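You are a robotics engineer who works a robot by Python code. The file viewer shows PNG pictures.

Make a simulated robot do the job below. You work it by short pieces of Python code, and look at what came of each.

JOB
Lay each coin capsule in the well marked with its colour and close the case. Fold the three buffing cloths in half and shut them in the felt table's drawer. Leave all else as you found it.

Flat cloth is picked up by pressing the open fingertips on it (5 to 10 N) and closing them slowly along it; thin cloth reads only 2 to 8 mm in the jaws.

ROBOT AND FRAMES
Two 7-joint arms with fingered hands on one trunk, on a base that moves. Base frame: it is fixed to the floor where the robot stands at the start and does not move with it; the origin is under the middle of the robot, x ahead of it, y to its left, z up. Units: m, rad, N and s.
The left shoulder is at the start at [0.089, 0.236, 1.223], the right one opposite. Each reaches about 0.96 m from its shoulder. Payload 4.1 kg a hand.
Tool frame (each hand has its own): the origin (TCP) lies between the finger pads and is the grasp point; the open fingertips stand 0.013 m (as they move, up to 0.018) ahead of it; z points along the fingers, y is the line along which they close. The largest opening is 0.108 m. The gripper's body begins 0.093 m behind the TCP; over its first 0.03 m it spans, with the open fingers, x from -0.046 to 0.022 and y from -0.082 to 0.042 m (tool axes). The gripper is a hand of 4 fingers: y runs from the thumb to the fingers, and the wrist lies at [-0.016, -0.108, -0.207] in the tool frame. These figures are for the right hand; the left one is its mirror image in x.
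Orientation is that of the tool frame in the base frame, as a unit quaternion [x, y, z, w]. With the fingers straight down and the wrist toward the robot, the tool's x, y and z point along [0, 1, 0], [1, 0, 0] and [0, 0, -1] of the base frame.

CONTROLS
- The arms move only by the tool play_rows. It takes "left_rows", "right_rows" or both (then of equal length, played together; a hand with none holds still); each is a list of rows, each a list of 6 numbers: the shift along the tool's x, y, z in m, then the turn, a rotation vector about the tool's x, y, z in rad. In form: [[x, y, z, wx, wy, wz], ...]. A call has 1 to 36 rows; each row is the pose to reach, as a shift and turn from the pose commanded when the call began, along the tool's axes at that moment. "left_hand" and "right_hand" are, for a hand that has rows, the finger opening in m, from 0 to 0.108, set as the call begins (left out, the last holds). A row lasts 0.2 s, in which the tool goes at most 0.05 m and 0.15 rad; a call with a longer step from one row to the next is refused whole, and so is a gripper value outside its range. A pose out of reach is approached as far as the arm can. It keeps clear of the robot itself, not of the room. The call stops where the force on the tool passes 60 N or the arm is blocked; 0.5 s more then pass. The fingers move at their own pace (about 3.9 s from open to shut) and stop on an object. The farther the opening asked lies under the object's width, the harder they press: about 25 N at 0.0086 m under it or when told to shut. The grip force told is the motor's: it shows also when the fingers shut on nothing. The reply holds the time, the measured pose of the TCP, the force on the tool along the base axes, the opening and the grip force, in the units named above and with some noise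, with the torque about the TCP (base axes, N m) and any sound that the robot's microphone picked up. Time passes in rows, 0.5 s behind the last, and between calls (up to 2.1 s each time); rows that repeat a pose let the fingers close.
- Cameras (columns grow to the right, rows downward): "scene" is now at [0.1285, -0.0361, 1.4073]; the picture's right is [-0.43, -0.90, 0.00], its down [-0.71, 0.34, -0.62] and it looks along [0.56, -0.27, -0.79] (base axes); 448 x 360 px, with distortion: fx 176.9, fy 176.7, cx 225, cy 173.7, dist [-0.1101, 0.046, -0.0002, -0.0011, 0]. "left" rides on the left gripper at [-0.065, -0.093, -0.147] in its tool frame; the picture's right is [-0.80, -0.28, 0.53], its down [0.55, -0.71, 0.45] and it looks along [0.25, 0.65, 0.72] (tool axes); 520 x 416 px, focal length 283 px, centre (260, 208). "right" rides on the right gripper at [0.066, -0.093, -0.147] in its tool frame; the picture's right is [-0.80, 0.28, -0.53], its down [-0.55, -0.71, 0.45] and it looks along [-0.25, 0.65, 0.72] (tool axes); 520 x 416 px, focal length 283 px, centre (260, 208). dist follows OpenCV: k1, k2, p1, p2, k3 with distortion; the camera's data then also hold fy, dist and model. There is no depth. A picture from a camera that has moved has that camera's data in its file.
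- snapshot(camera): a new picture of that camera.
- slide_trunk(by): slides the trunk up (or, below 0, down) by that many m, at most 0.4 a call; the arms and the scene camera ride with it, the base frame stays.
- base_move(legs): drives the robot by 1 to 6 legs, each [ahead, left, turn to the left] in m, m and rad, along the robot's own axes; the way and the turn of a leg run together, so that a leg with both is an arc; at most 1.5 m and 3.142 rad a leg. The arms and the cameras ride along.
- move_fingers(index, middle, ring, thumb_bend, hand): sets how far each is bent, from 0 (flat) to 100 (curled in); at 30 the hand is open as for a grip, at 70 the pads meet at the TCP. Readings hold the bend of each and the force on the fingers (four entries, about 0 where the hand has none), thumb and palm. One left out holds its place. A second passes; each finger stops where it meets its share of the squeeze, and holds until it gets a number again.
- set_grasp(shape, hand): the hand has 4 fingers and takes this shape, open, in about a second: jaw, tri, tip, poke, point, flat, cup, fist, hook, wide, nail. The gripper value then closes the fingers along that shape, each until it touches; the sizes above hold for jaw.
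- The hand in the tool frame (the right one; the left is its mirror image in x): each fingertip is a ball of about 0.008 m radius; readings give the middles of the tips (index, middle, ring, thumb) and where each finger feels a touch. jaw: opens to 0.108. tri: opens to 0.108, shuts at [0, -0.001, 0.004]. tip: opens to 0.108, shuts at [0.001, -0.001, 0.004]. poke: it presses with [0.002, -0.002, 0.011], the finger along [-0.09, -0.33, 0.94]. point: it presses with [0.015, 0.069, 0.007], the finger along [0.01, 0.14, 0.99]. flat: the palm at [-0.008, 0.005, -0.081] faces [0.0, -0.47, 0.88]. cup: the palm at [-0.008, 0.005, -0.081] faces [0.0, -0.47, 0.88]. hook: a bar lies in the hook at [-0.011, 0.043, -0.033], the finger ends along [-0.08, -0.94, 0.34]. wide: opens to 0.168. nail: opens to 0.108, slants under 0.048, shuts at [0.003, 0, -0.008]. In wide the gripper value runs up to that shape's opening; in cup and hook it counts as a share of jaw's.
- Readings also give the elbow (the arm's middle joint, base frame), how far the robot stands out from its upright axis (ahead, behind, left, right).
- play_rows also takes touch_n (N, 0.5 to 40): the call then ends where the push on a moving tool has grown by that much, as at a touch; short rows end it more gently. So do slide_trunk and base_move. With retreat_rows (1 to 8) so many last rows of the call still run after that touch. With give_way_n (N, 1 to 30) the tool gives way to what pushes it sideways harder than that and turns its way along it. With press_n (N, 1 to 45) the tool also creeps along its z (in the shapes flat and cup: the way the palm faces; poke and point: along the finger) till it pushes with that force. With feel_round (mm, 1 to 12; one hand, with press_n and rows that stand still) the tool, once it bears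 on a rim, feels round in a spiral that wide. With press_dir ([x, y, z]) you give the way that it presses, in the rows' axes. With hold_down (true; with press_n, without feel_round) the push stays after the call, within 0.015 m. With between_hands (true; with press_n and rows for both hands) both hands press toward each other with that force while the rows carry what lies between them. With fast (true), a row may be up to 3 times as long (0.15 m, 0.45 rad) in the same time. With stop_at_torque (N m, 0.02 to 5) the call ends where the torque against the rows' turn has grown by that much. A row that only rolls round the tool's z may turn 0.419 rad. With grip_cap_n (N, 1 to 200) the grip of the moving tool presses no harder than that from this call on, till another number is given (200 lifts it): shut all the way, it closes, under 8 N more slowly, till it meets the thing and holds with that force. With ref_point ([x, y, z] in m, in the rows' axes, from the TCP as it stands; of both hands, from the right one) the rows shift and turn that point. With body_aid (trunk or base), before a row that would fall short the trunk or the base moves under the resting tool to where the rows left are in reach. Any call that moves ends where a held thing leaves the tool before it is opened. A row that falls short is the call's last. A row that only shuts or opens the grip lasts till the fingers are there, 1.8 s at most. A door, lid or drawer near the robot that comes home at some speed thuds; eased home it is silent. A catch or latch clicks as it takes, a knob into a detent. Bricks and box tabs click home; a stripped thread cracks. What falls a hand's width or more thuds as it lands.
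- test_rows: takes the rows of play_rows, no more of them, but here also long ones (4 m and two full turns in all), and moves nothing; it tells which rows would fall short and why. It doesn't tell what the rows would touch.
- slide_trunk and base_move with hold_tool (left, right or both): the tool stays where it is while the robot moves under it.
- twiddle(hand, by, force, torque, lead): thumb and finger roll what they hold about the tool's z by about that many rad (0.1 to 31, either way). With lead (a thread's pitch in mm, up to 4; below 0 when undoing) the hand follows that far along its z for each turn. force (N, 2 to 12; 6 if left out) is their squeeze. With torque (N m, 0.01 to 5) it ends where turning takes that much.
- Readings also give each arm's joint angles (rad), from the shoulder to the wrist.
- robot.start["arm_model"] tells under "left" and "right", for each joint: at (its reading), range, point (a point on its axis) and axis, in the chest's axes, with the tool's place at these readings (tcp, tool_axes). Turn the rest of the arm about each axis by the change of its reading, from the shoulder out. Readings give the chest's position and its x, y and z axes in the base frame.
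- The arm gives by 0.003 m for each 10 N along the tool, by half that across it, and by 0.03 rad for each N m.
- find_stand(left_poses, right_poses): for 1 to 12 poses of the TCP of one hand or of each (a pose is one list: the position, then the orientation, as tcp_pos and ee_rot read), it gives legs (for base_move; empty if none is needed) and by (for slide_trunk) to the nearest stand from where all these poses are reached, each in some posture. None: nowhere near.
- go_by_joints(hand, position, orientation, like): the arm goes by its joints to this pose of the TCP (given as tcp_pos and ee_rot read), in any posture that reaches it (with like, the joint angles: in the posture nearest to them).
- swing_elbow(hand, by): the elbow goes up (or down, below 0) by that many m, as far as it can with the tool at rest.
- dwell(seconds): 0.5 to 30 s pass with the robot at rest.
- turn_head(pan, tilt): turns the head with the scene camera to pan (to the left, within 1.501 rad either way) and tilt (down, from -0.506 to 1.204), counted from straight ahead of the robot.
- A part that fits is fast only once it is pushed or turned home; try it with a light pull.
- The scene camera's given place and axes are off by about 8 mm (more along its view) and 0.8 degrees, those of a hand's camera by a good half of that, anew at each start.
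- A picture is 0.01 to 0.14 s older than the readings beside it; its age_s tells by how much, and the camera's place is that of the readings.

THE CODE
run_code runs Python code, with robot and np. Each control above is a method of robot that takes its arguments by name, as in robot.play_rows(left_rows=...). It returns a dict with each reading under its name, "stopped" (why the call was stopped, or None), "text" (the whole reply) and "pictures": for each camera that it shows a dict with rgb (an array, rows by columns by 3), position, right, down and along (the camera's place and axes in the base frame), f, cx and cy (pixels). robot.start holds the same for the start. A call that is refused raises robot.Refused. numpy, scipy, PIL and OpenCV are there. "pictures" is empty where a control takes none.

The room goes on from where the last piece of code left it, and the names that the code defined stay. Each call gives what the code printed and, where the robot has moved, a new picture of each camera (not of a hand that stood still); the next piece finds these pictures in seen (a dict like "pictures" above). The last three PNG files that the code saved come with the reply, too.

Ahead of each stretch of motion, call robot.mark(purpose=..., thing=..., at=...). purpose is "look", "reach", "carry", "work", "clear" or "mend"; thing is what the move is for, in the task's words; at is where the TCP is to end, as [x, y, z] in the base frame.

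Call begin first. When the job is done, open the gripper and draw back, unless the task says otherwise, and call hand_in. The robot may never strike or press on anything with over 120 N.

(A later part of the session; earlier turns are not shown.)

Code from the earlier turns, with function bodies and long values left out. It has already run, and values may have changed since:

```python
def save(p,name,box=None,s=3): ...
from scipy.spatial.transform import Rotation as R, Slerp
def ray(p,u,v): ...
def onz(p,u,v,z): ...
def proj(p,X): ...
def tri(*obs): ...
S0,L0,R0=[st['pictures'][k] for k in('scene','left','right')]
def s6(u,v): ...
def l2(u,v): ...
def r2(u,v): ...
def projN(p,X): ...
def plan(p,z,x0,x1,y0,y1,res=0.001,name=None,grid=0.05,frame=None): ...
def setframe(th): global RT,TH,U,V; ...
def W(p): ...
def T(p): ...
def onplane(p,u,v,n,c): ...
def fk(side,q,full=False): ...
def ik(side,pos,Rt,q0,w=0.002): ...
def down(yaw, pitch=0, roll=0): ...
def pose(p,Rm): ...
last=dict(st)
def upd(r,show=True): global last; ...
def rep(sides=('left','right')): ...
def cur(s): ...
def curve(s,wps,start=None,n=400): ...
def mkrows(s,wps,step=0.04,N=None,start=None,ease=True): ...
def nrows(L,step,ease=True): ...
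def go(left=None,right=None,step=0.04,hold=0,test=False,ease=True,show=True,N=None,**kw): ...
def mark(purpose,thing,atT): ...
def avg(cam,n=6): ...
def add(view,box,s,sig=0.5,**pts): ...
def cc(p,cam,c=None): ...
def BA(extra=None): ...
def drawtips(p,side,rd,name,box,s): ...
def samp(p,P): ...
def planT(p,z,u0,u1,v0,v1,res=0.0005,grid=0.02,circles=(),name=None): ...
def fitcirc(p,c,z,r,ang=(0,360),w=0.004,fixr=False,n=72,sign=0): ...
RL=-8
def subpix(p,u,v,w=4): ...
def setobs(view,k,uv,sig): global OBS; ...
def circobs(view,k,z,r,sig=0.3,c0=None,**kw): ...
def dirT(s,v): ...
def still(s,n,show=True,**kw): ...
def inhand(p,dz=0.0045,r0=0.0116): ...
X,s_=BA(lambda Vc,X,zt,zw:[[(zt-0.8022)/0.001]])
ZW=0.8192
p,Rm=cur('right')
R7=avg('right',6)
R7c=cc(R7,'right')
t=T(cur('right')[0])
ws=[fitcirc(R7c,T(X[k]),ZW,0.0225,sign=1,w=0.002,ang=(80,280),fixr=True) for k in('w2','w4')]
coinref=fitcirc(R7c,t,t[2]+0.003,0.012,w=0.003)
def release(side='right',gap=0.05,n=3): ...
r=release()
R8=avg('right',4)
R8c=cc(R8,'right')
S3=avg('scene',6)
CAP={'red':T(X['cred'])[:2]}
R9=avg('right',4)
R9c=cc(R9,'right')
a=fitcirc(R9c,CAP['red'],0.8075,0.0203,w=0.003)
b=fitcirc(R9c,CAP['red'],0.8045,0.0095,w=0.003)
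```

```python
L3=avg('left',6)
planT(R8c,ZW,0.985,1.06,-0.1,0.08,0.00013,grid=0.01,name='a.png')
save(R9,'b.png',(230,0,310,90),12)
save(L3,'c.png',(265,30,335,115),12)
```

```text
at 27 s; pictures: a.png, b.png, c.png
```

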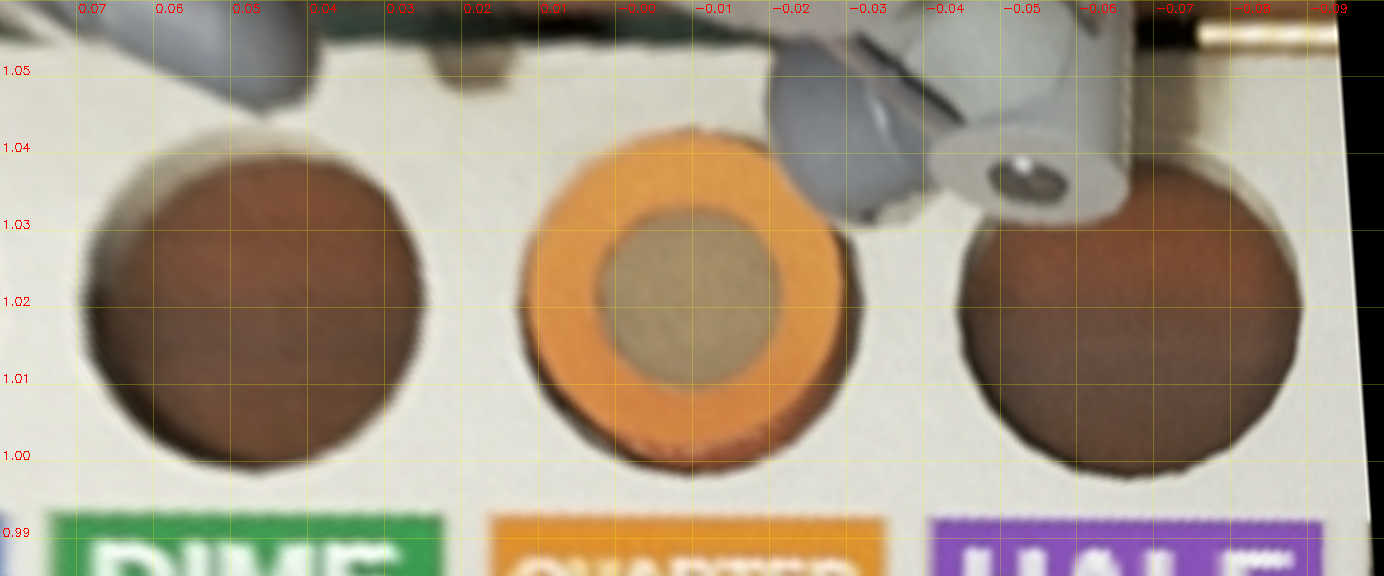

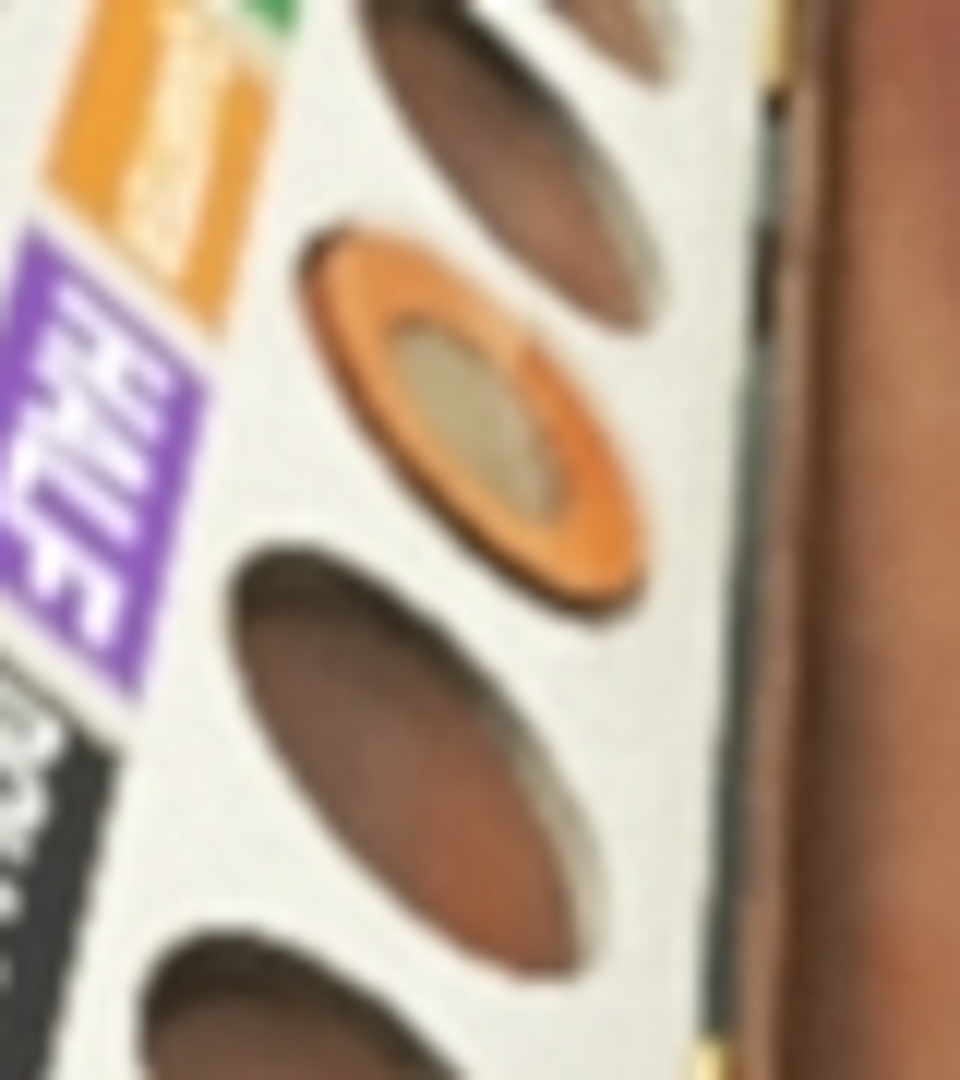

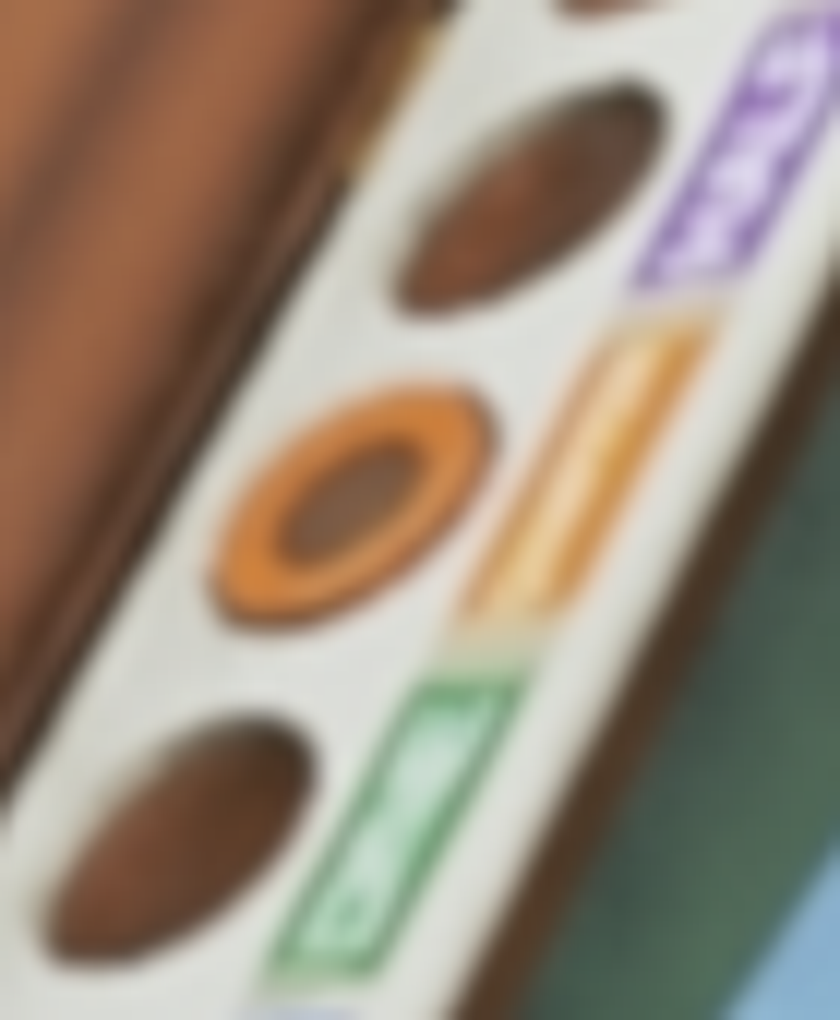

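```python
def pick(name,c,Rm,well):
    go(right=[(W([c[0],c[1],0.812]),Rm),(W([c[0],c[1],0.803]),Rm)],step=0.02,show=False)
    still('right',3,press_n=3,press_dir=dirT('right',[0,0,-1]),show=False);rep(['right']);print(last['right_finger forces'])
    still('right',5,press_n=3,press_dir=dirT('right',[0,0,-1]),right_hand=0.0,grip_cap_n=5,show=False);rep(['right']);print(last['right_fingertips'],last['right_finger forces'])
    return 0.036<last['right_finger_gap']<0.042 and last['right_grasp_force']>3
def carry(name,well,via):
    w=T(X[well]); mark('carry',name+' coin capsule',[w[0],w[1],0.8205])
    p,Rm=cur('right');t=T(p)
    Rp=down(78,0,RL)
    wp=[(W([t[0],t[1],t[2]+0.016]),None)]+via+[(W([w[0]-0.008,w[1]-0.035,0.848]),Rp),(W([w[0],w[1],0.830]),Rp)]
    # slow straight lift first, then the flowing carry
    rows=mkrows('right',wp,step=0.036)
    up=np.array(dirT('right',[0,0,1]))
    rows=[list(up*0.004)+[0,0,0]]+[r for r in rows if np.linalg.norm(r[:3])>0.008]
    upd(robot.play_rows(right_rows=rows),False);rep(['right'])
def align(well,rc,nb=None):
    p=avg('right',6);pc=cc(p,'right');t=T(cur('right')[0])
    b=fitcirc(pc,t,t[2]+0.003,rc,w=0.003)
    w=T(X[well]); f=fitcirc(pc,w,ZW,0.0225,sign=1,w=0.002,ang=(160,255),fixr=True)
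    print('coin',b,'rel',b[:2]-t[:2],'well fit',f,'model',w)
    i=int(well[1]);cs=[f[:3]]
    for j in(i-1,i+1):
        if 0<=j<6:
            g=fitcirc(pc,T(X['w%d'%j]),ZW,0.0225,sign=1,w=0.0015,ang=(90,270),fixr=True);print(' nb',j,g[:2]-T(X['w%d'%j])[:2],g[3]);cs.append(g[:3])
    planT(pc,t[2]+0.003,t[0]-0.04,t[0]+0.04,t[1]-0.04,t[1]+0.04,0.00012,grid=0.01,name='a.png',circles=[b[:3]])
    planT(pc,ZW,0.98,1.06,w[1]-0.09,w[1]+0.09,0.00015,grid=0.01,name='b.png',circles=cs)
    return b,f,p
ok=pick('red',[1.0319,-0.2846],down(75,0,RL),'w0')
if ok:
    carry('red','w0',[(W([1.015,-0.24,0.847]),None),(W([1.005,-0.10,0.852]),None)])
    b,f,p=align('w0',0.0098)
```

```text
t 29.4 stopped: None
  right T [ 1.0321 -0.2844  0.8023] yaw 75.1 z [ 0.14  -0.034 -0.99 ] F [-0.8 -0.5  3.5] gap 0.0497 grip 0.1 elbowT [ 0.648 -0.367  0.964] q [ 0.58  0.56  0.02  1.3   1.06 -1.48 -1.14]
[2.9, 0.1, 0.1, 0.0, 0.1, 0.0]
t 31.6 stopped: None
  right T [ 1.0318 -0.2842  0.8012] yaw 75.0 z [ 0.14  -0.038 -0.989] F [-0.1 -0.4  3.5] gap 0.0389 grip 5.0 elbowT [ 0.648 -0.367  0.963] q [ 0.58  0.56  0.01  1.3   1.06 -1.48 -1.13]
[[0.0009, 0.0252, -0.0071], [-0.0085, -0.0034, -0.0606], [-0.027, -0.006, -0.0687], [-0.0009, -0.0291, -0.0089]] [6.2, 0.0, 0.0, 0.1, 4.6, 0.1]
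t 36.0 stopped: None
  right T [1.0215 0.1619 0.8297] yaw 77.9 z [ 0.133 -0.026 -0.991] F [-0.5  0.4  0.4] gap 0.0387 grip 4.9 elbowT [ 0.719 -0.162  1.013] q [ 0.96  0.16 -0.67  1.13  0.9  -1.11 -0.49]
coin [1.0221 0.1608 0.0095 0.0002] rel [ 0.0005 -0.0011] well fit [1.0218 0.1612 0.0225 0.0001] model [1.0215 0.1616 0.8192]
 nb 1 [-0.0001 -0.0002] 6.809872852258508e-05
at 36 s; pictures: scene, right, a.png, b.png
```

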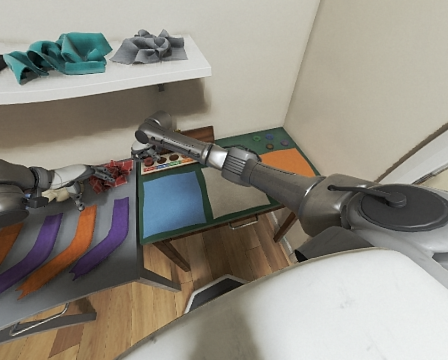

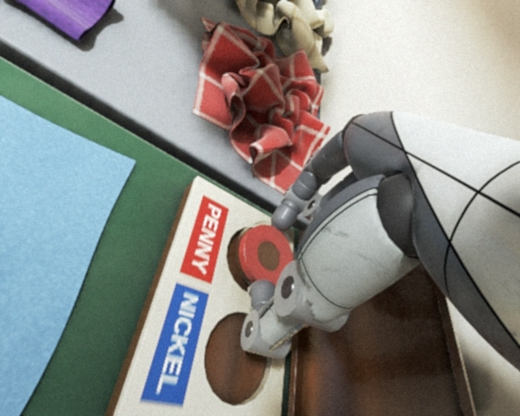

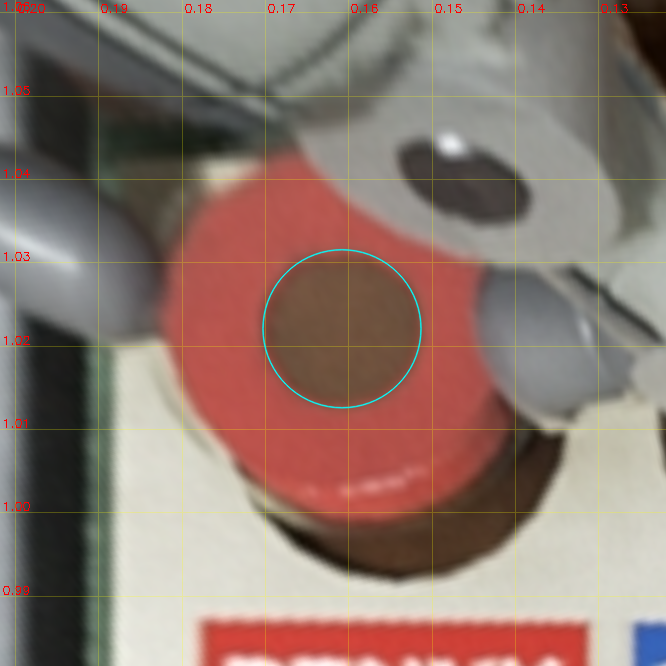

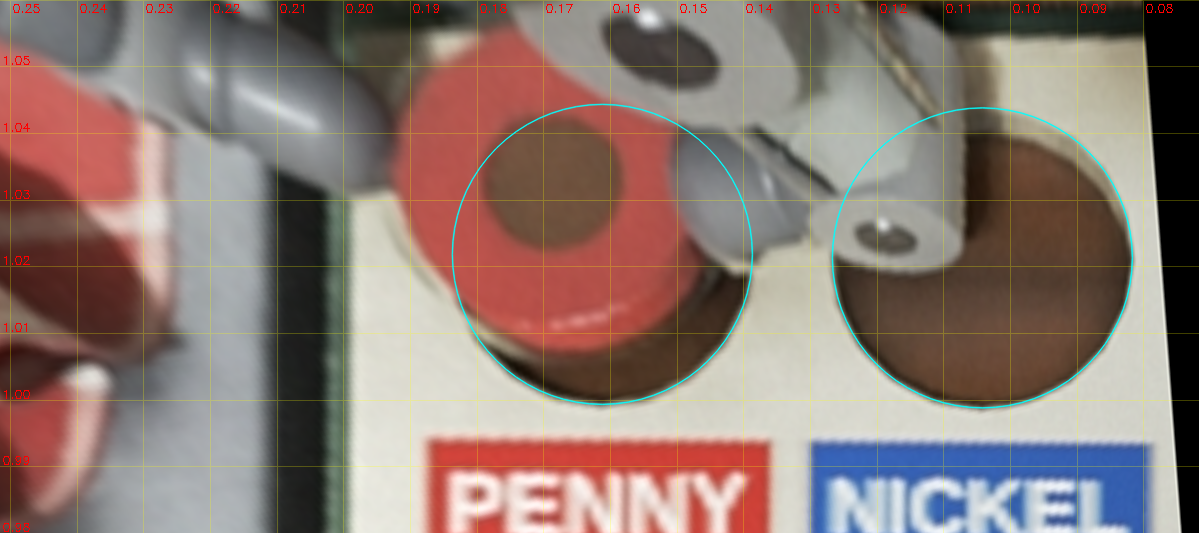

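```python
def lay(name,b,wxy):
    p,Rm=cur('right');t=T(p)
    d=np.array(wxy[:2])+[0.0003,0]-b[:2];print('shift',d)
    go(right=[(W([t[0]+d[0],t[1]+d[1],0.8208]),Rm)],N=3,show=False);rep(['right']);print(last['right_finger forces'])
    mark('clear',name+' coin capsule',[t[0],t[1],0.846])
    up=np.array(dirT('right',[0,0,1]))
    rows=[list(up*h)+[0,0,0] for h in(0.0005,0.001,0.002,0.005,0.015,0.026)]
    upd(robot.play_rows(right_rows=rows,right_hand=0.047),False);rep(['right'])
    p=avg('right',3);planT(cc(p,'right'),ZW,0.985,1.06,t[1]-0.09,t[1]+0.09,0.00015,grid=0.01,name='a.png')
def hover(name,c,Rm,via,rc,z=0.832):
    mark('reach',name+' coin capsule',[c[0],c[1],0.803])
    go(right=via+[(W([c[0],c[1],z]),Rm)],step=0.04,show=False,right_hand=0.05);rep(['right'])
    p=avg('right',5);pc=cc(p,'right')
    b=fitcirc(pc,c,0.8065,rc,w=0.004);a=fitcirc(pc,b,0.8075,0.0203,w=0.002);print('ring',a,'coin',b)
    planT(pc,0.8075,c[0]-0.07,c[0]+0.08,c[1]-0.1,c[1]+0.08,0.0002,name='b.png',circles=[a[:3],b[:3]])
    return a,b,p
lay('red',b,[1.0217,0.1613])
a,b,p=hover('green',[1.040,-0.384],down(72,0,RL),[(W([1.008,0.08,0.856]),None),(W([1.012,-0.30,0.856]),None)],0.009)
```

```text
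shift [-0.0001  0.0005]
t 36.9 stopped: None
  right T [1.0213 0.1623 0.8211] yaw 77.9 z [ 0.131 -0.026 -0.991] F [ 0.6 -0.2  0. ] gap 0.0387 grip 5.3 elbowT [ 0.718 -0.16   1.011] q [ 0.96  0.15 -0.68  1.11  0.9  -1.09 -0.5 ]
[3.9, 0.0, 0.0, 0.0, 3.8, 0.0]
t 39.3 stopped: None
  right T [1.0214 0.1621 0.8477] yaw 77.9 z [ 0.133 -0.024 -0.991] F [ 0.  -1.5  0.5] gap 0.0473 grip 0.1 elbowT [ 0.723 -0.163  1.018] q [ 0.97  0.17 -0.66  1.16  0.9  -1.14 -0.47]
t 43.7 stopped: None
  right T [ 1.0413 -0.3847  0.833 ] yaw 72.2 z [ 0.129 -0.043 -0.991] F [-0.4  0.   0. ] gap 0.05 grip 0.0 elbowT [ 0.65  -0.454  1.043] q [ 0.63  0.88 -0.24  1.15  1.44 -1.33 -1.18]
ring [ 1.04   -0.3832  0.0202  0.0001] coin [ 1.0393 -0.3837  0.0087  0.0002]
at 44 s; pictures: scene, right, a.png, b.png
```

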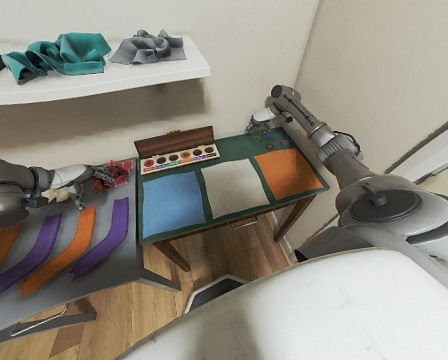

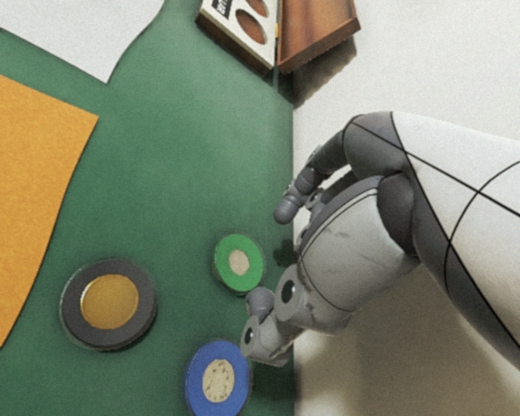

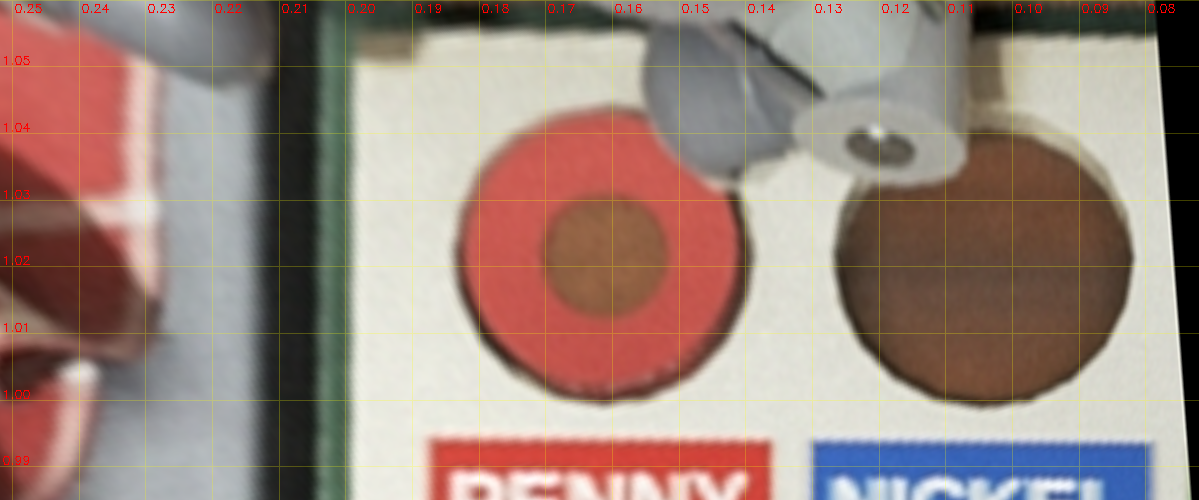

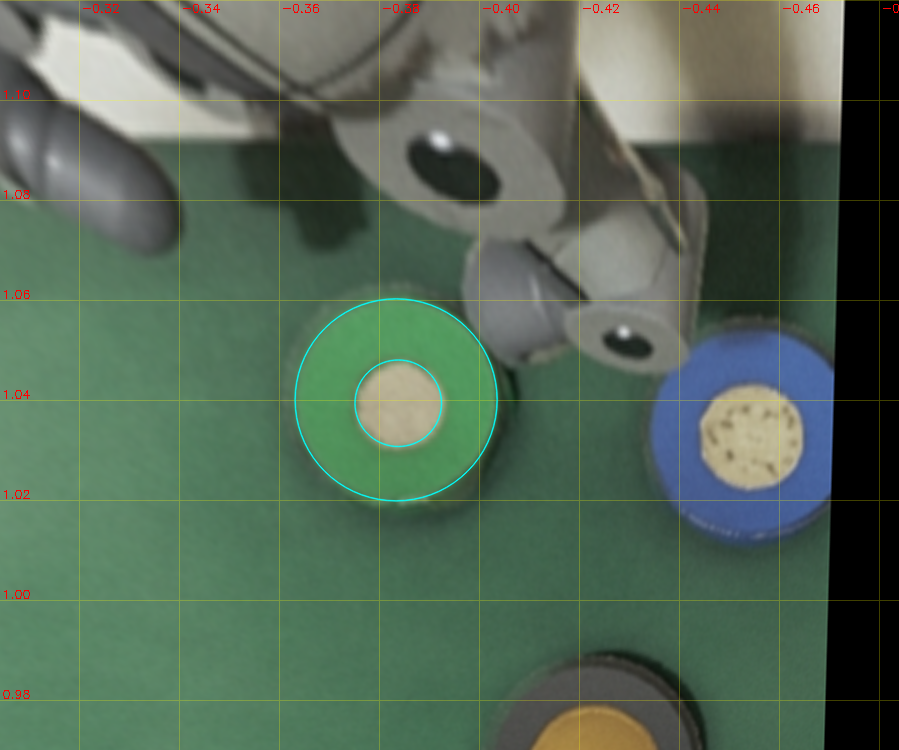

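```python
pc=cc(p,'right')
CAP['black']=fitcirc(pc,[0.965,-0.422],0.8068,0.0133,w=0.004);CAP['blue']=fitcirc(pc,[1.033,-0.454],0.8068,0.0105,w=0.003);print(CAP)
ok=pick('green',[1.0397,-0.3834],down(72,0,RL),'w2')
if ok:
    carry('green','w2',[(W([1.022,-0.33,0.847]),None),(W([1.005,-0.14,0.852]),None)])
    b,f,p=align('w2',0.009)
```

```text
{'red': array([ 1.0307, -0.284 ]), 'black': array([ 0.9659, -0.4228,  0.013 ,  0.0001]), 'blue': array([ 1.033 , -0.4544,  0.0105,  0.0001])}
t 45.7 stopped: None
  right T [ 1.0402 -0.3835  0.8029] yaw 72.2 z [ 0.138 -0.043 -0.989] F [-0.4 -0.2  2.4] gap 0.0499 grip 0.1 elbowT [ 0.648 -0.447  1.032] q [ 0.62  0.85 -0.25  1.1   1.43 -1.29 -1.23]
[1.4, 0.0, 0.1, 0.0, 0.0, 0.1]
t 47.9 stopped: None
  right T [ 1.0399 -0.3829  0.8018] yaw 72.2 z [ 0.136 -0.045 -0.99 ] F [-0.1 -0.1  3.1] gap 0.0376 grip 5.1 elbowT [ 0.648 -0.446  1.031] q [ 0.62  0.84 -0.25  1.11  1.43 -1.29 -1.23]
[[0.0016, 0.0249, -0.0079], [-0.0093, -0.0036, -0.0614], [-0.028, -0.005, -0.0689], [-0.0008, -0.0284, -0.0088]] [4.6, 0.0, 0.1, 0.0, 4.7, 0.1]
t 49.2 stopped: stopped in row 4 (right hand): the held thing left the tool; the commanded pose is now the measured one
  right T [ 1.0239 -0.3355  0.8445] yaw 71.7 z [ 0.136 -0.05  -0.989] F [-1.1 -0.4  1.4] gap 0.0167 grip 0.0 elbowT [ 0.631 -0.46   1.026] q [ 0.56  0.87 -0.25  1.39  1.38 -1.3  -0.98]
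coin [ 1.0233 -0.3363  0.0111  0.0008] rel [-0.0006 -0.0008] well fit [1.0208 0.0472 0.0225 0.    ] model [1.0208 0.0472 0.8192]
 nb 1 [0. 0.] 1.734723475976807e-17
 nb 3 [0.001  0.0019] 0.0006283756843842945
at 50 s; pictures: scene, right, a.png, b.png
```

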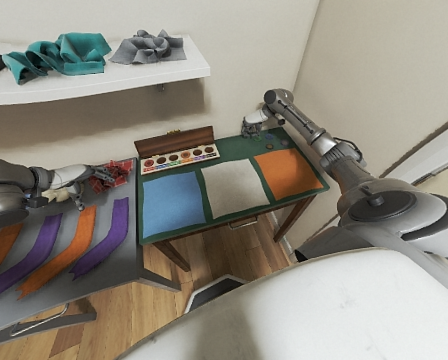

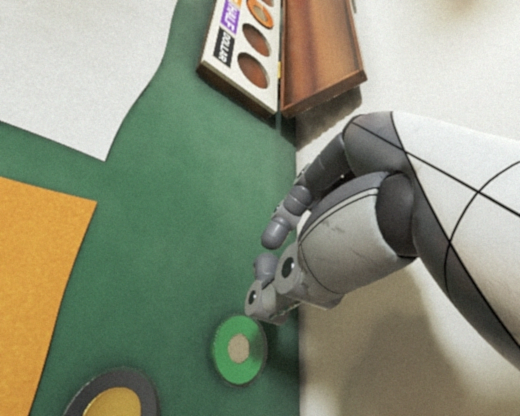

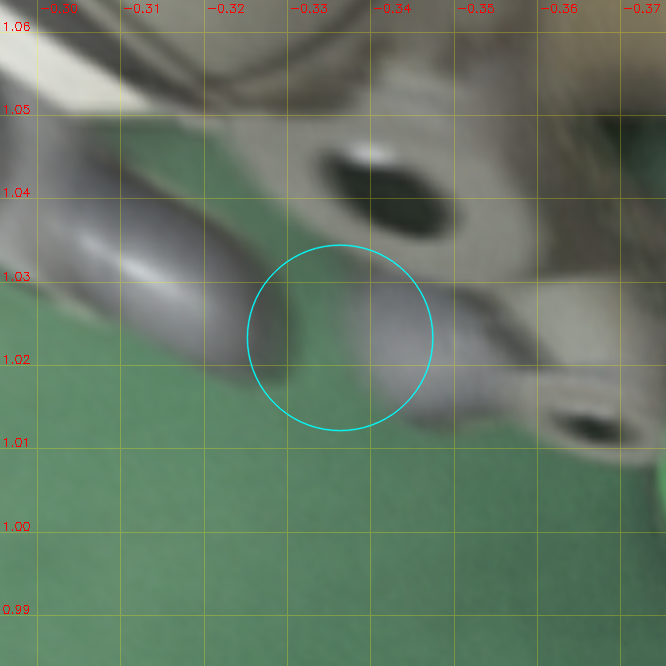

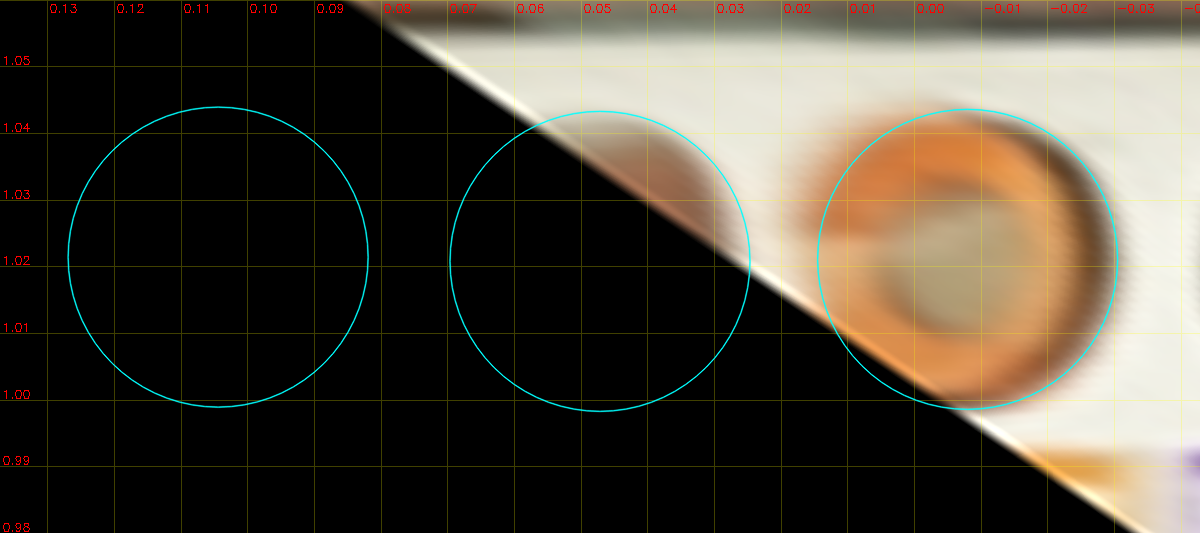

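```python
p=avg('right',4);pc=cc(p,'right')
b=fitcirc(pc,[1.040,-0.384],0.8068,0.009,w=0.005);a=fitcirc(pc,b,0.8075,0.0203,w=0.002);print(a,b)
planT(pc,0.8075,0.97,1.12,-0.46,-0.3,0.0002,name='b.png',circles=[a[:3],b[:3]])
PT=1.5
mark('mend','green coin capsule',[a[0],a[1],0.802])
go(right=[(W([a[0],a[1],0.826]),down(72,PT,RL))],step=0.02,right_hand=0.05,hold=2,show=False);rep(['right'])
def pick(name,c,Rm):
    go(right=[(W([c[0],c[1],0.811]),Rm),(W([c[0],c[1],0.802]),Rm)],step=0.02,show=False)
    still('right',4,press_n=4,press_dir=dirT('right',[0,0,-1]),show=False);rep(['right']);print(last['right_finger forces'])
    still('right',5,press_n=4,press_dir=dirT('right',[0,0,-1]),right_hand=0.0,grip_cap_n=5,show=False);rep(['right']);print(last['right_fingertips'],last['right_finger forces'])
    return 0.0381<last['right_finger_gap']<0.042 and last['right_grasp_force']>3
if abs(last['right_finger_gap']-0.05)<0.002:
    ok=pick('green',b,down(72,PT,RL));print(ok)
```

```text
[ 1.0367 -0.387   0.0201  0.0001] [ 1.0356 -0.3872  0.0085  0.0002]
t 51.2 stopped: None
  right T [ 1.0361 -0.387   0.8261] yaw 71.9 z [ 0.136 -0.02  -0.99 ] F [0.3 0.3 1.1] gap 0.05 grip 0.1 elbowT [ 0.643 -0.457  1.037] q [ 0.61  0.88 -0.22  1.16  1.46 -1.32 -1.19]
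t 53.1 stopped: None
  right T [ 1.0361 -0.3874  0.803 ] yaw 71.7 z [ 0.147 -0.019 -0.989] F [-1.1 -0.4  5.2] gap 0.0504 grip 0.0 elbowT [ 0.643 -0.45   1.029] q [ 0.6   0.85 -0.22  1.11  1.45 -1.29 -1.24]
[0.0, 0.1, 0.0, 0.0, 4.6, 0.0]
t 55.5 stopped: None
  right T [ 1.0362 -0.387   0.8011] yaw 71.8 z [ 0.147 -0.015 -0.989] F [-1.3 -0.2  4. ] gap 0.0389 grip 5.5 elbowT [ 0.643 -0.45   1.028] q [ 0.6   0.85 -0.22  1.1   1.45 -1.28 -1.25]
[[0.0008, 0.0255, -0.0081], [-0.0097, -0.0032, -0.0605], [-0.028, -0.0063, -0.0693], [-0.0008, -0.0299, -0.0099]] [3.9, 0.0, 0.0, 0.0, 5.7, 0.1]
True
at 56 s; pictures: scene, right, b.png
```

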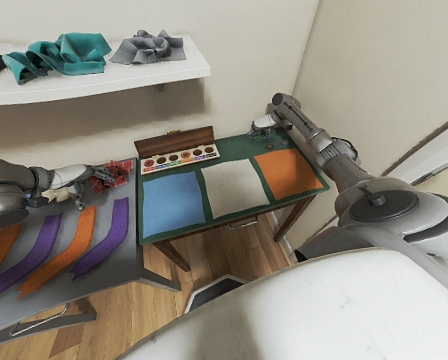

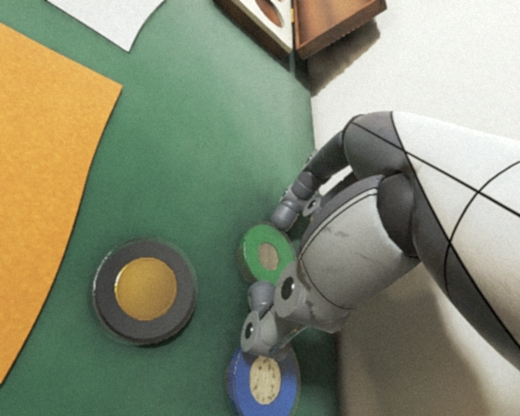

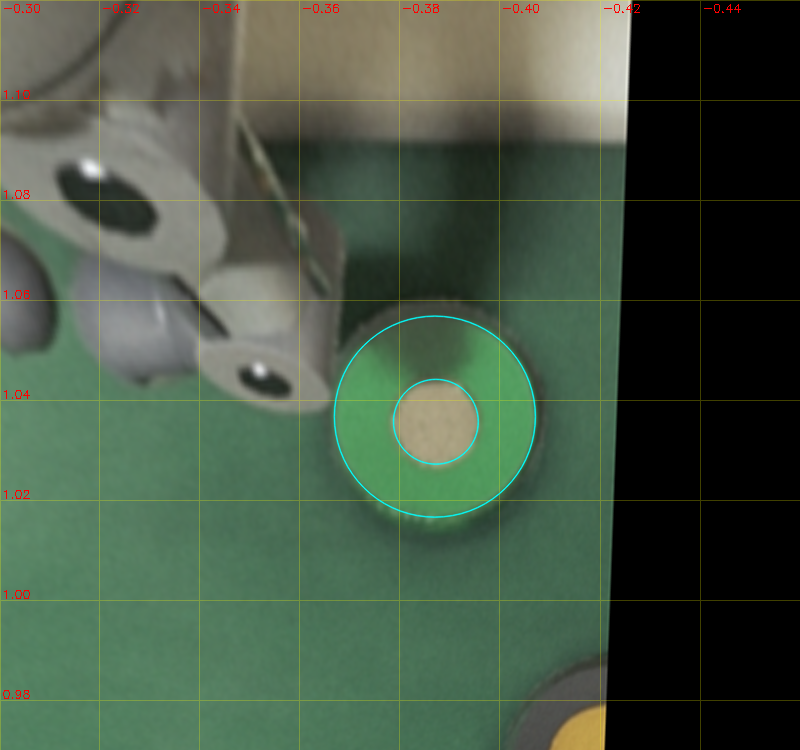

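```python
def carry(name,well,via,pt=None):
    w=T(X[well]); mark('carry',name+' coin capsule',[w[0],w[1],0.8205])
    p,Rm=cur('right');t=T(p)
    Rp=down(78,PT if pt is None else pt,RL)
    wp=[(W([t[0],t[1],t[2]+0.024]),None)]+via+[(W([w[0]-0.008,w[1]-0.035,0.848]),Rp),(W([w[0],w[1],0.830]),Rp)]
    rows=mkrows('right',wp,step=0.036)
    up=np.array(dirT('right',[0,0,1]))
    rows=[list(up*h)+[0,0,0] for h in(0.003,0.008,0.015)]+[r for r in rows if np.linalg.norm(r[:3])>0.02]
    if np.linalg.norm(np.array(rows[3][:3])-rows[2][:3])>0.025: rows.insert(3,list((np.array(rows[3])+rows[2])/2))
    upd(robot.play_rows(right_rows=rows),False);rep(['right'])
    return last['stopped'] is None
if carry('green','w2',[(W([1.022,-0.33,0.847]),None),(W([1.005,-0.14,0.852]),None)]):
    b,f,p=align('w2',0.009)
```

```text
t 60.3 stopped: None
  right T [1.0179 0.0473 0.8272] yaw 78.3 z [ 0.14  -0.008 -0.99 ] F [-0.3 -0.2  0.2] gap 0.0373 grip 4.6 elbowT [ 0.704 -0.261  0.987] q [ 0.81  0.38 -0.61  1.39  0.98 -1.17 -0.55]
coin [1.0178 0.0458 0.009  0.0001] rel [-0.0001 -0.0015] well fit [1.0211 0.0474 0.0225 0.0001] model [1.0208 0.0472 0.8192]
 nb 1 [ 0.0003 -0.0002] 0.00016586913149785852
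 nb 3 [0.0004 0.0003] 8.699422572090547e-05
at 60 s; pictures: scene, right, a.png, b.png
```

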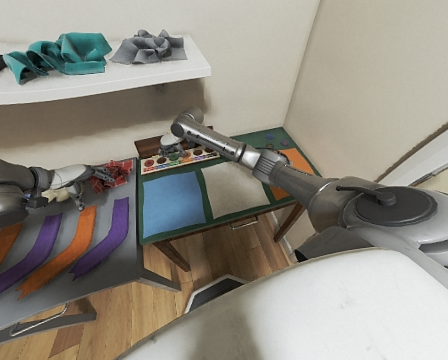

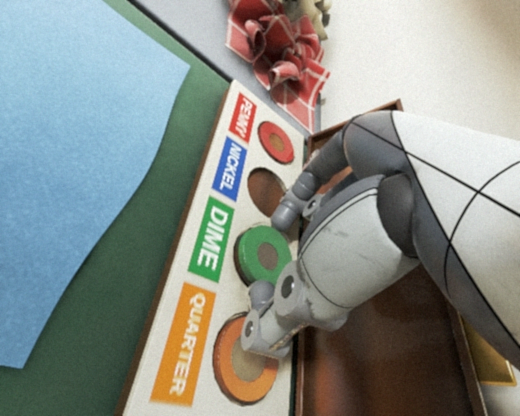

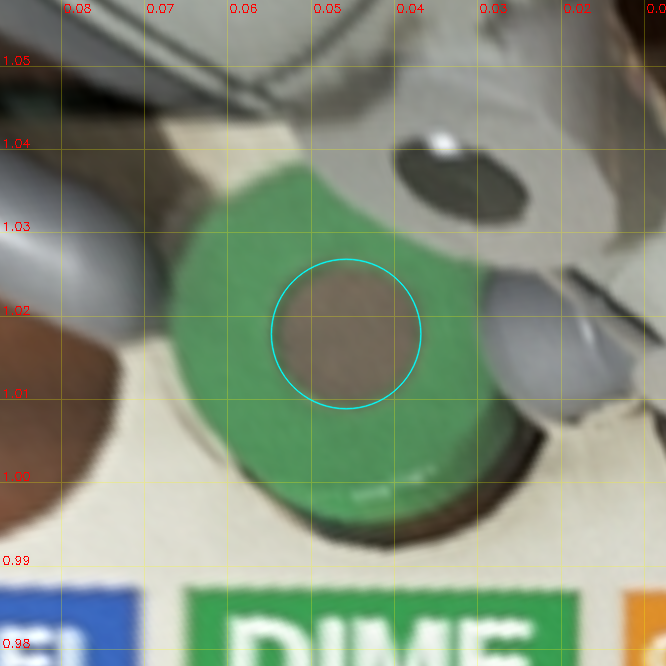

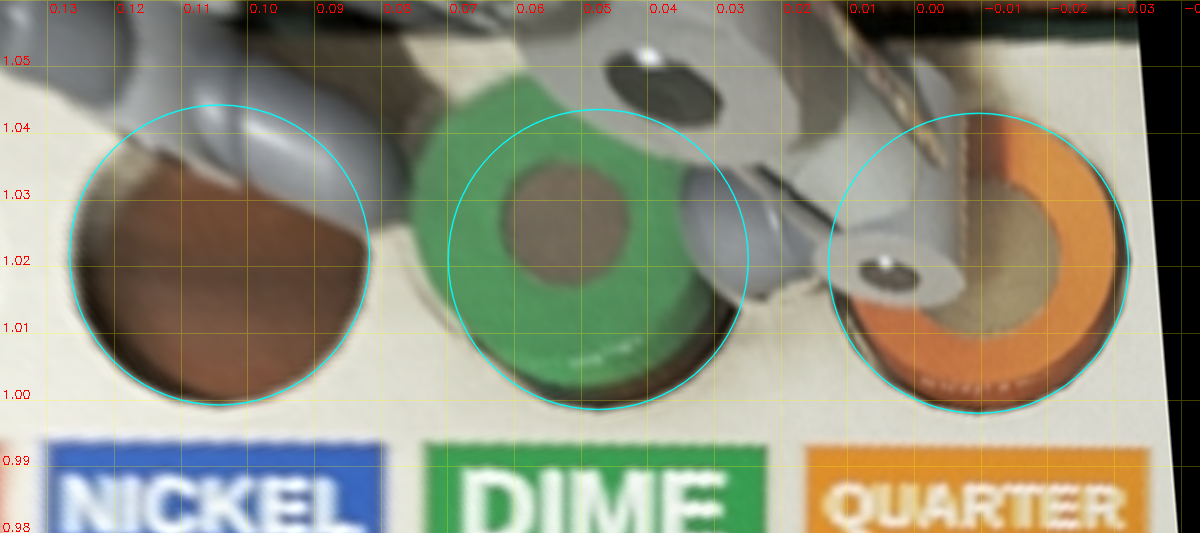

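```python
lay('green',b,[1.0211,0.0473])
PT=0.7
def chest():
    return np.array(last['chest position']),np.array(last['chest axes']).T
def sim(side,wps,q=None,n=12,start=None):
    c,A=chest(); p0,R0_=cur(side) if start is None else start
    q=np.array(last[side+'_joint angles']) if q is None else q
    out=[]
    for r in mkrows(side,wps,N=n,ease=False,start=start):
        p=p0+R0_@r[:3];Rm=R0_@R.from_rotvec(r[3:]).as_matrix()
        q,e=ik(side,A.T@(p-c),A.T@Rm,q,w=0.003);pts=fk(side,q,True)[2]@A.T+c
        out.append((q,e,T(pts[3]),T(pts[5])))
    return out
for nm,c,Rm in(('black',[0.966,-0.423,0.803],down(40,PT,RL)),('blue',[1.033,-0.454,0.803],down(-40,PT,RL)),('purple',[0.966,-0.51,0.803],down(-5,PT,-10))):
    o=sim('right',[(W(c),Rm)]);print(nm,o[-1][0].round(2),round(o[-1][1],4),'elbow',o[-1][2],'wrist',o[-1][3],'min v',min(x[2][1] for x in o))
r=go(right=[(W([0.966,-0.423,0.83]),down(40,PT,RL))],test=True);print([k for k in r])
```

```text
shift [0.0036 0.0015]
t 61.4 stopped: None
  right T [1.021  0.0487 0.8211] yaw 78.3 z [ 0.14  -0.008 -0.99 ] F [-0.5  0.4 -0.2] gap 0.0373 grip 4.7 elbowT [ 0.705 -0.258  0.987] q [ 0.81  0.37 -0.61  1.36  0.98 -1.16 -0.56]
[4.4, 0.1, 0.1, 0.1, 4.4, 0.1]
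t 64.1 stopped: None
  right T [1.0215 0.0486 0.8472] yaw 78.3 z [ 0.14  -0.008 -0.99 ] F [-0.2  1.4  0.8] gap 0.0482 grip 0.1 elbowT [ 0.71  -0.261  0.996] q [ 0.83  0.39 -0.6   1.41  1.   -1.2  -0.53]
black [ 0.22  0.9  -0.1   1.62  1.07 -1.07 -0.46] 0.0 elbow [ 0.5308 -0.5003  0.9869] wrist [ 0.873  -0.4844  1.0088] min v -0.5002768958841316
blue [ 0.5   0.55 -0.09  1.26 -0.02 -1.41  0.85] 0.0 elbow [ 0.6247 -0.3697  0.9443] wrist [ 0.9563 -0.3731  1.0088] min v -0.3696570762944711
purple [ 0.19  0.75  0.01  1.58  0.42 -1.18  0.27] 0.0 elbow [ 0.5233 -0.4643  0.945 ] wrist [ 0.8574 -0.4805  1.0083] min v -0.4642835085358789
14 rows; every row is in reach
right fingertips at the last pose, as now bent (base frame): [[0.921, -0.541, 0.837], [0.892, -0.562, 0.88], [0.897, -0.579, 0.891], [0.868, -0.576, 0.837]]
['stopped', 'text', 'every row is in reach', 'right fingertips at the last pose, as now bent (base frame)', 'pictures']
at 64 s; pictures: scene, right, a.png
```

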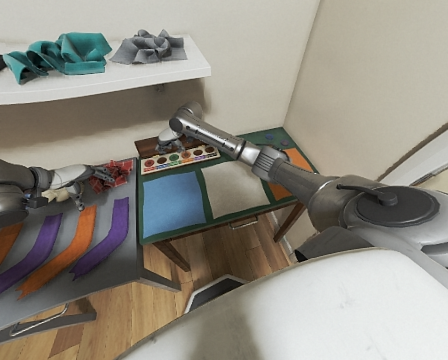

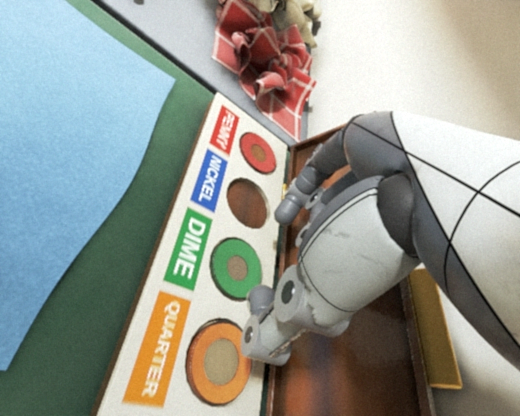

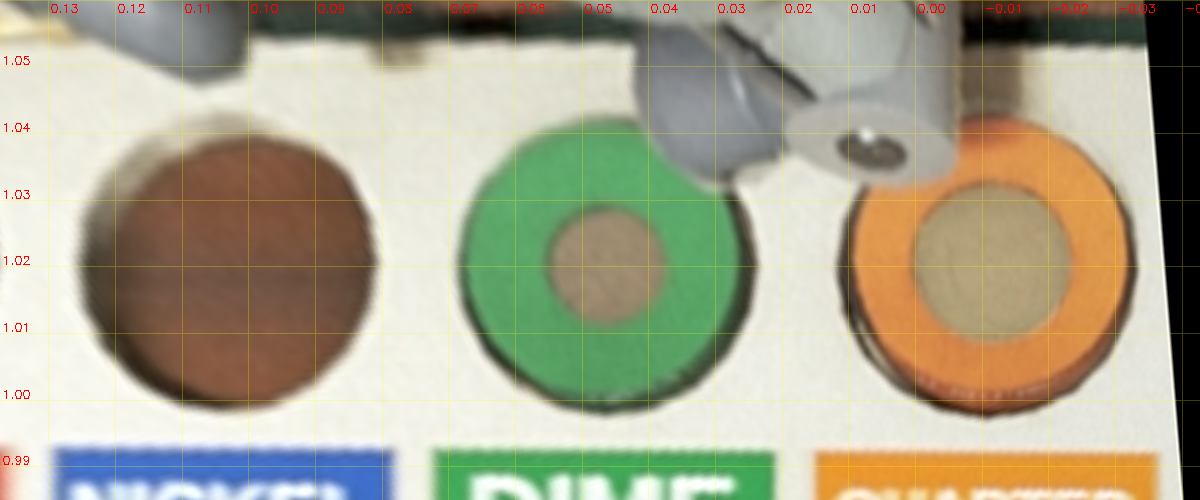

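```python
mark('reach','black coin capsule',[0.966,-0.423,0.803])
upd(robot.swing_elbow(hand='right',by=-0.04),False);rep(['right'])
o=sim('right',[(W([0.966,-0.423,0.803]),down(42,PT,RL))]);print(o[-1])
if o[-1][2][1]>-0.44:
    a,b,p=hover('black',[0.966,-0.4228],down(42,PT,RL),[(W([1.0,-0.03,0.856]),None),(W([0.972,-0.33,0.856]),down(48,PT,RL))],0.013)
```

```text
t 65.3 stopped: None
  right T [1.0217 0.0485 0.8464] yaw 78.3 z [ 0.138 -0.008 -0.99 ] F [-0.   1.   0.6] gap 0.0482 grip 0.0 elbowT [ 0.678 -0.182  0.956] q [ 0.76  0.12 -0.22  1.36  0.71 -1.44 -0.75]
(array([ 0.3093,  0.5331,  0.315 ,  1.572 ,  0.807 , -1.4481, -0.773 ]), np.float64(4.147922609415973e-06), array([ 0.5596, -0.3955,  0.9134]), array([ 0.8752, -0.4876,  1.0088]))
t 69.0 stopped: None
  right T [ 0.9664 -0.4232  0.8311] yaw 42.3 z [ 0.102 -0.094 -0.99 ] F [ 0.3 -0.7  0.8] gap 0.0495 grip 0.1 elbowT [ 0.551 -0.433  0.933] q [ 0.28  0.65  0.23  1.64  0.91 -1.42 -0.66]
ring [ 0.9657 -0.423   0.0208  0.0003] coin [ 0.9657 -0.4228  0.0131  0.0001]
at 69 s; pictures: scene, right, b.png
```

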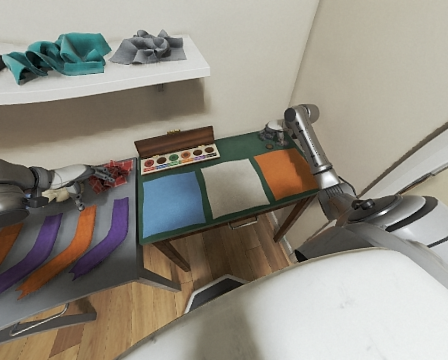

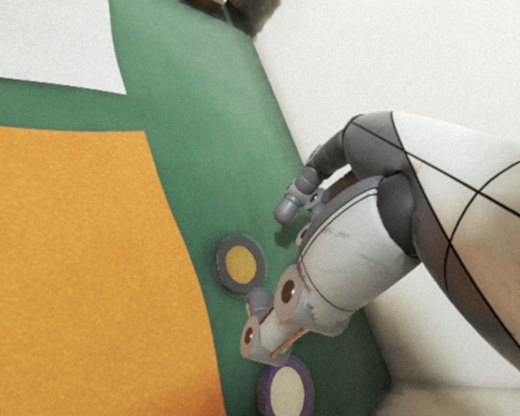

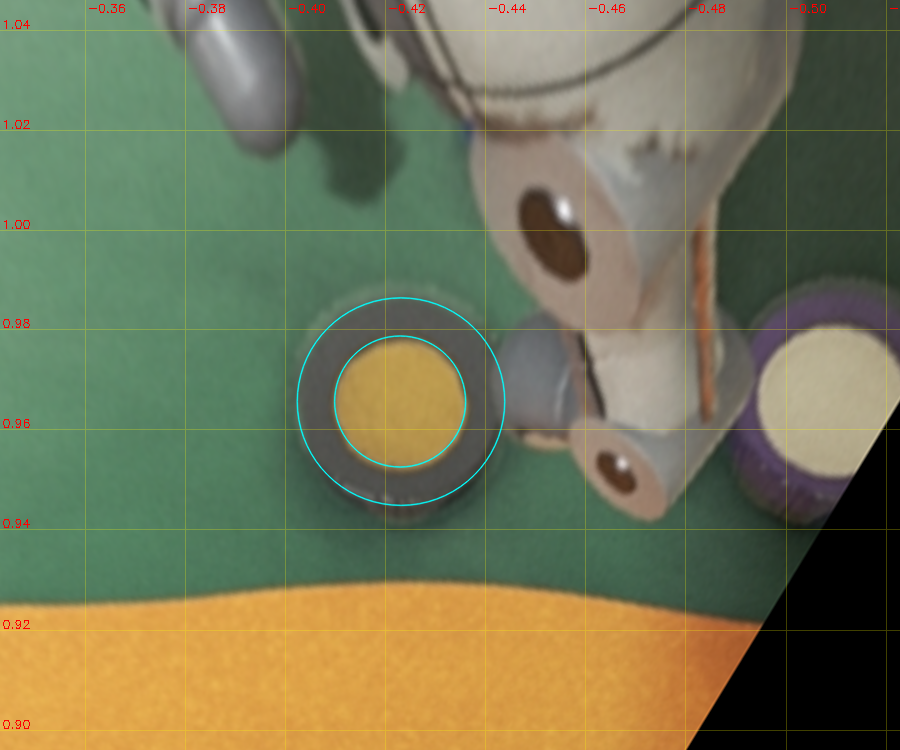

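```python
CAP['purple']=fitcirc(cc(p,'right'),[0.966,-0.51],0.8068,0.0153,w=0.003,ang=(-30,200));print(CAP['purple'])
ok=pick('black',[0.9657,-0.4228],down(42,PT,RL))
if ok and carry('black','w5',[(W([0.975,-0.37,0.846]),down(46,PT,RL))]):
    b,f,p=align('w5',0.013)
```

```text
[ 0.9663 -0.5098  0.0151  0.0001]
t 71.1 stopped: None
  right T [ 0.9657 -0.4219  0.8024] yaw 41.8 z [ 0.099 -0.095 -0.991] F [-0.4 -0.1  4.9] gap 0.05 grip 0.0 elbowT [ 0.545 -0.427  0.926] q [ 0.26  0.62  0.21  1.6   0.89 -1.36 -0.69]
[1.1, 0.1, 0.0, 0.1, 3.3, 0.1]
t 73.2 stopped: None
  right T [ 0.9652 -0.4219  0.801 ] yaw 41.8 z [ 0.102 -0.094 -0.99 ] F [ 0.1 -0.8  4.2] gap 0.0391 grip 5.1 elbowT [ 0.544 -0.427  0.925] q [ 0.26  0.62  0.21  1.6   0.89 -1.36 -0.69]
[[0.0016, 0.0246, -0.0078], [-0.0095, -0.0026, -0.0607], [-0.0268, -0.0063, -0.0691], [-0.0008, -0.0301, -0.0094]] [4.8, 0.0, 0.0, 0.0, 6.1, 0.1]
t 77.3 stopped: None
  right T [ 1.0195 -0.1249  0.829 ] yaw 78.0 z [ 0.137 -0.016 -0.99 ] F [-1.2  0.1  0.7] gap 0.0383 grip 5.3 elbowT [ 0.659 -0.311  0.949] q [ 0.62  0.42 -0.17  1.48  0.97 -1.46 -0.86]
coin [ 1.0204 -0.1267  0.0132  0.0002] rel [ 0.0009 -0.0018] well fit [ 1.0194 -0.1248  0.0225  0.0001] model [ 1.0195 -0.124   0.8191]
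 nb 4 [ 0.0001 -0.001 ] 0.00013425105042057586
at 77 s; pictures: scene, right, a.png, b.png
```

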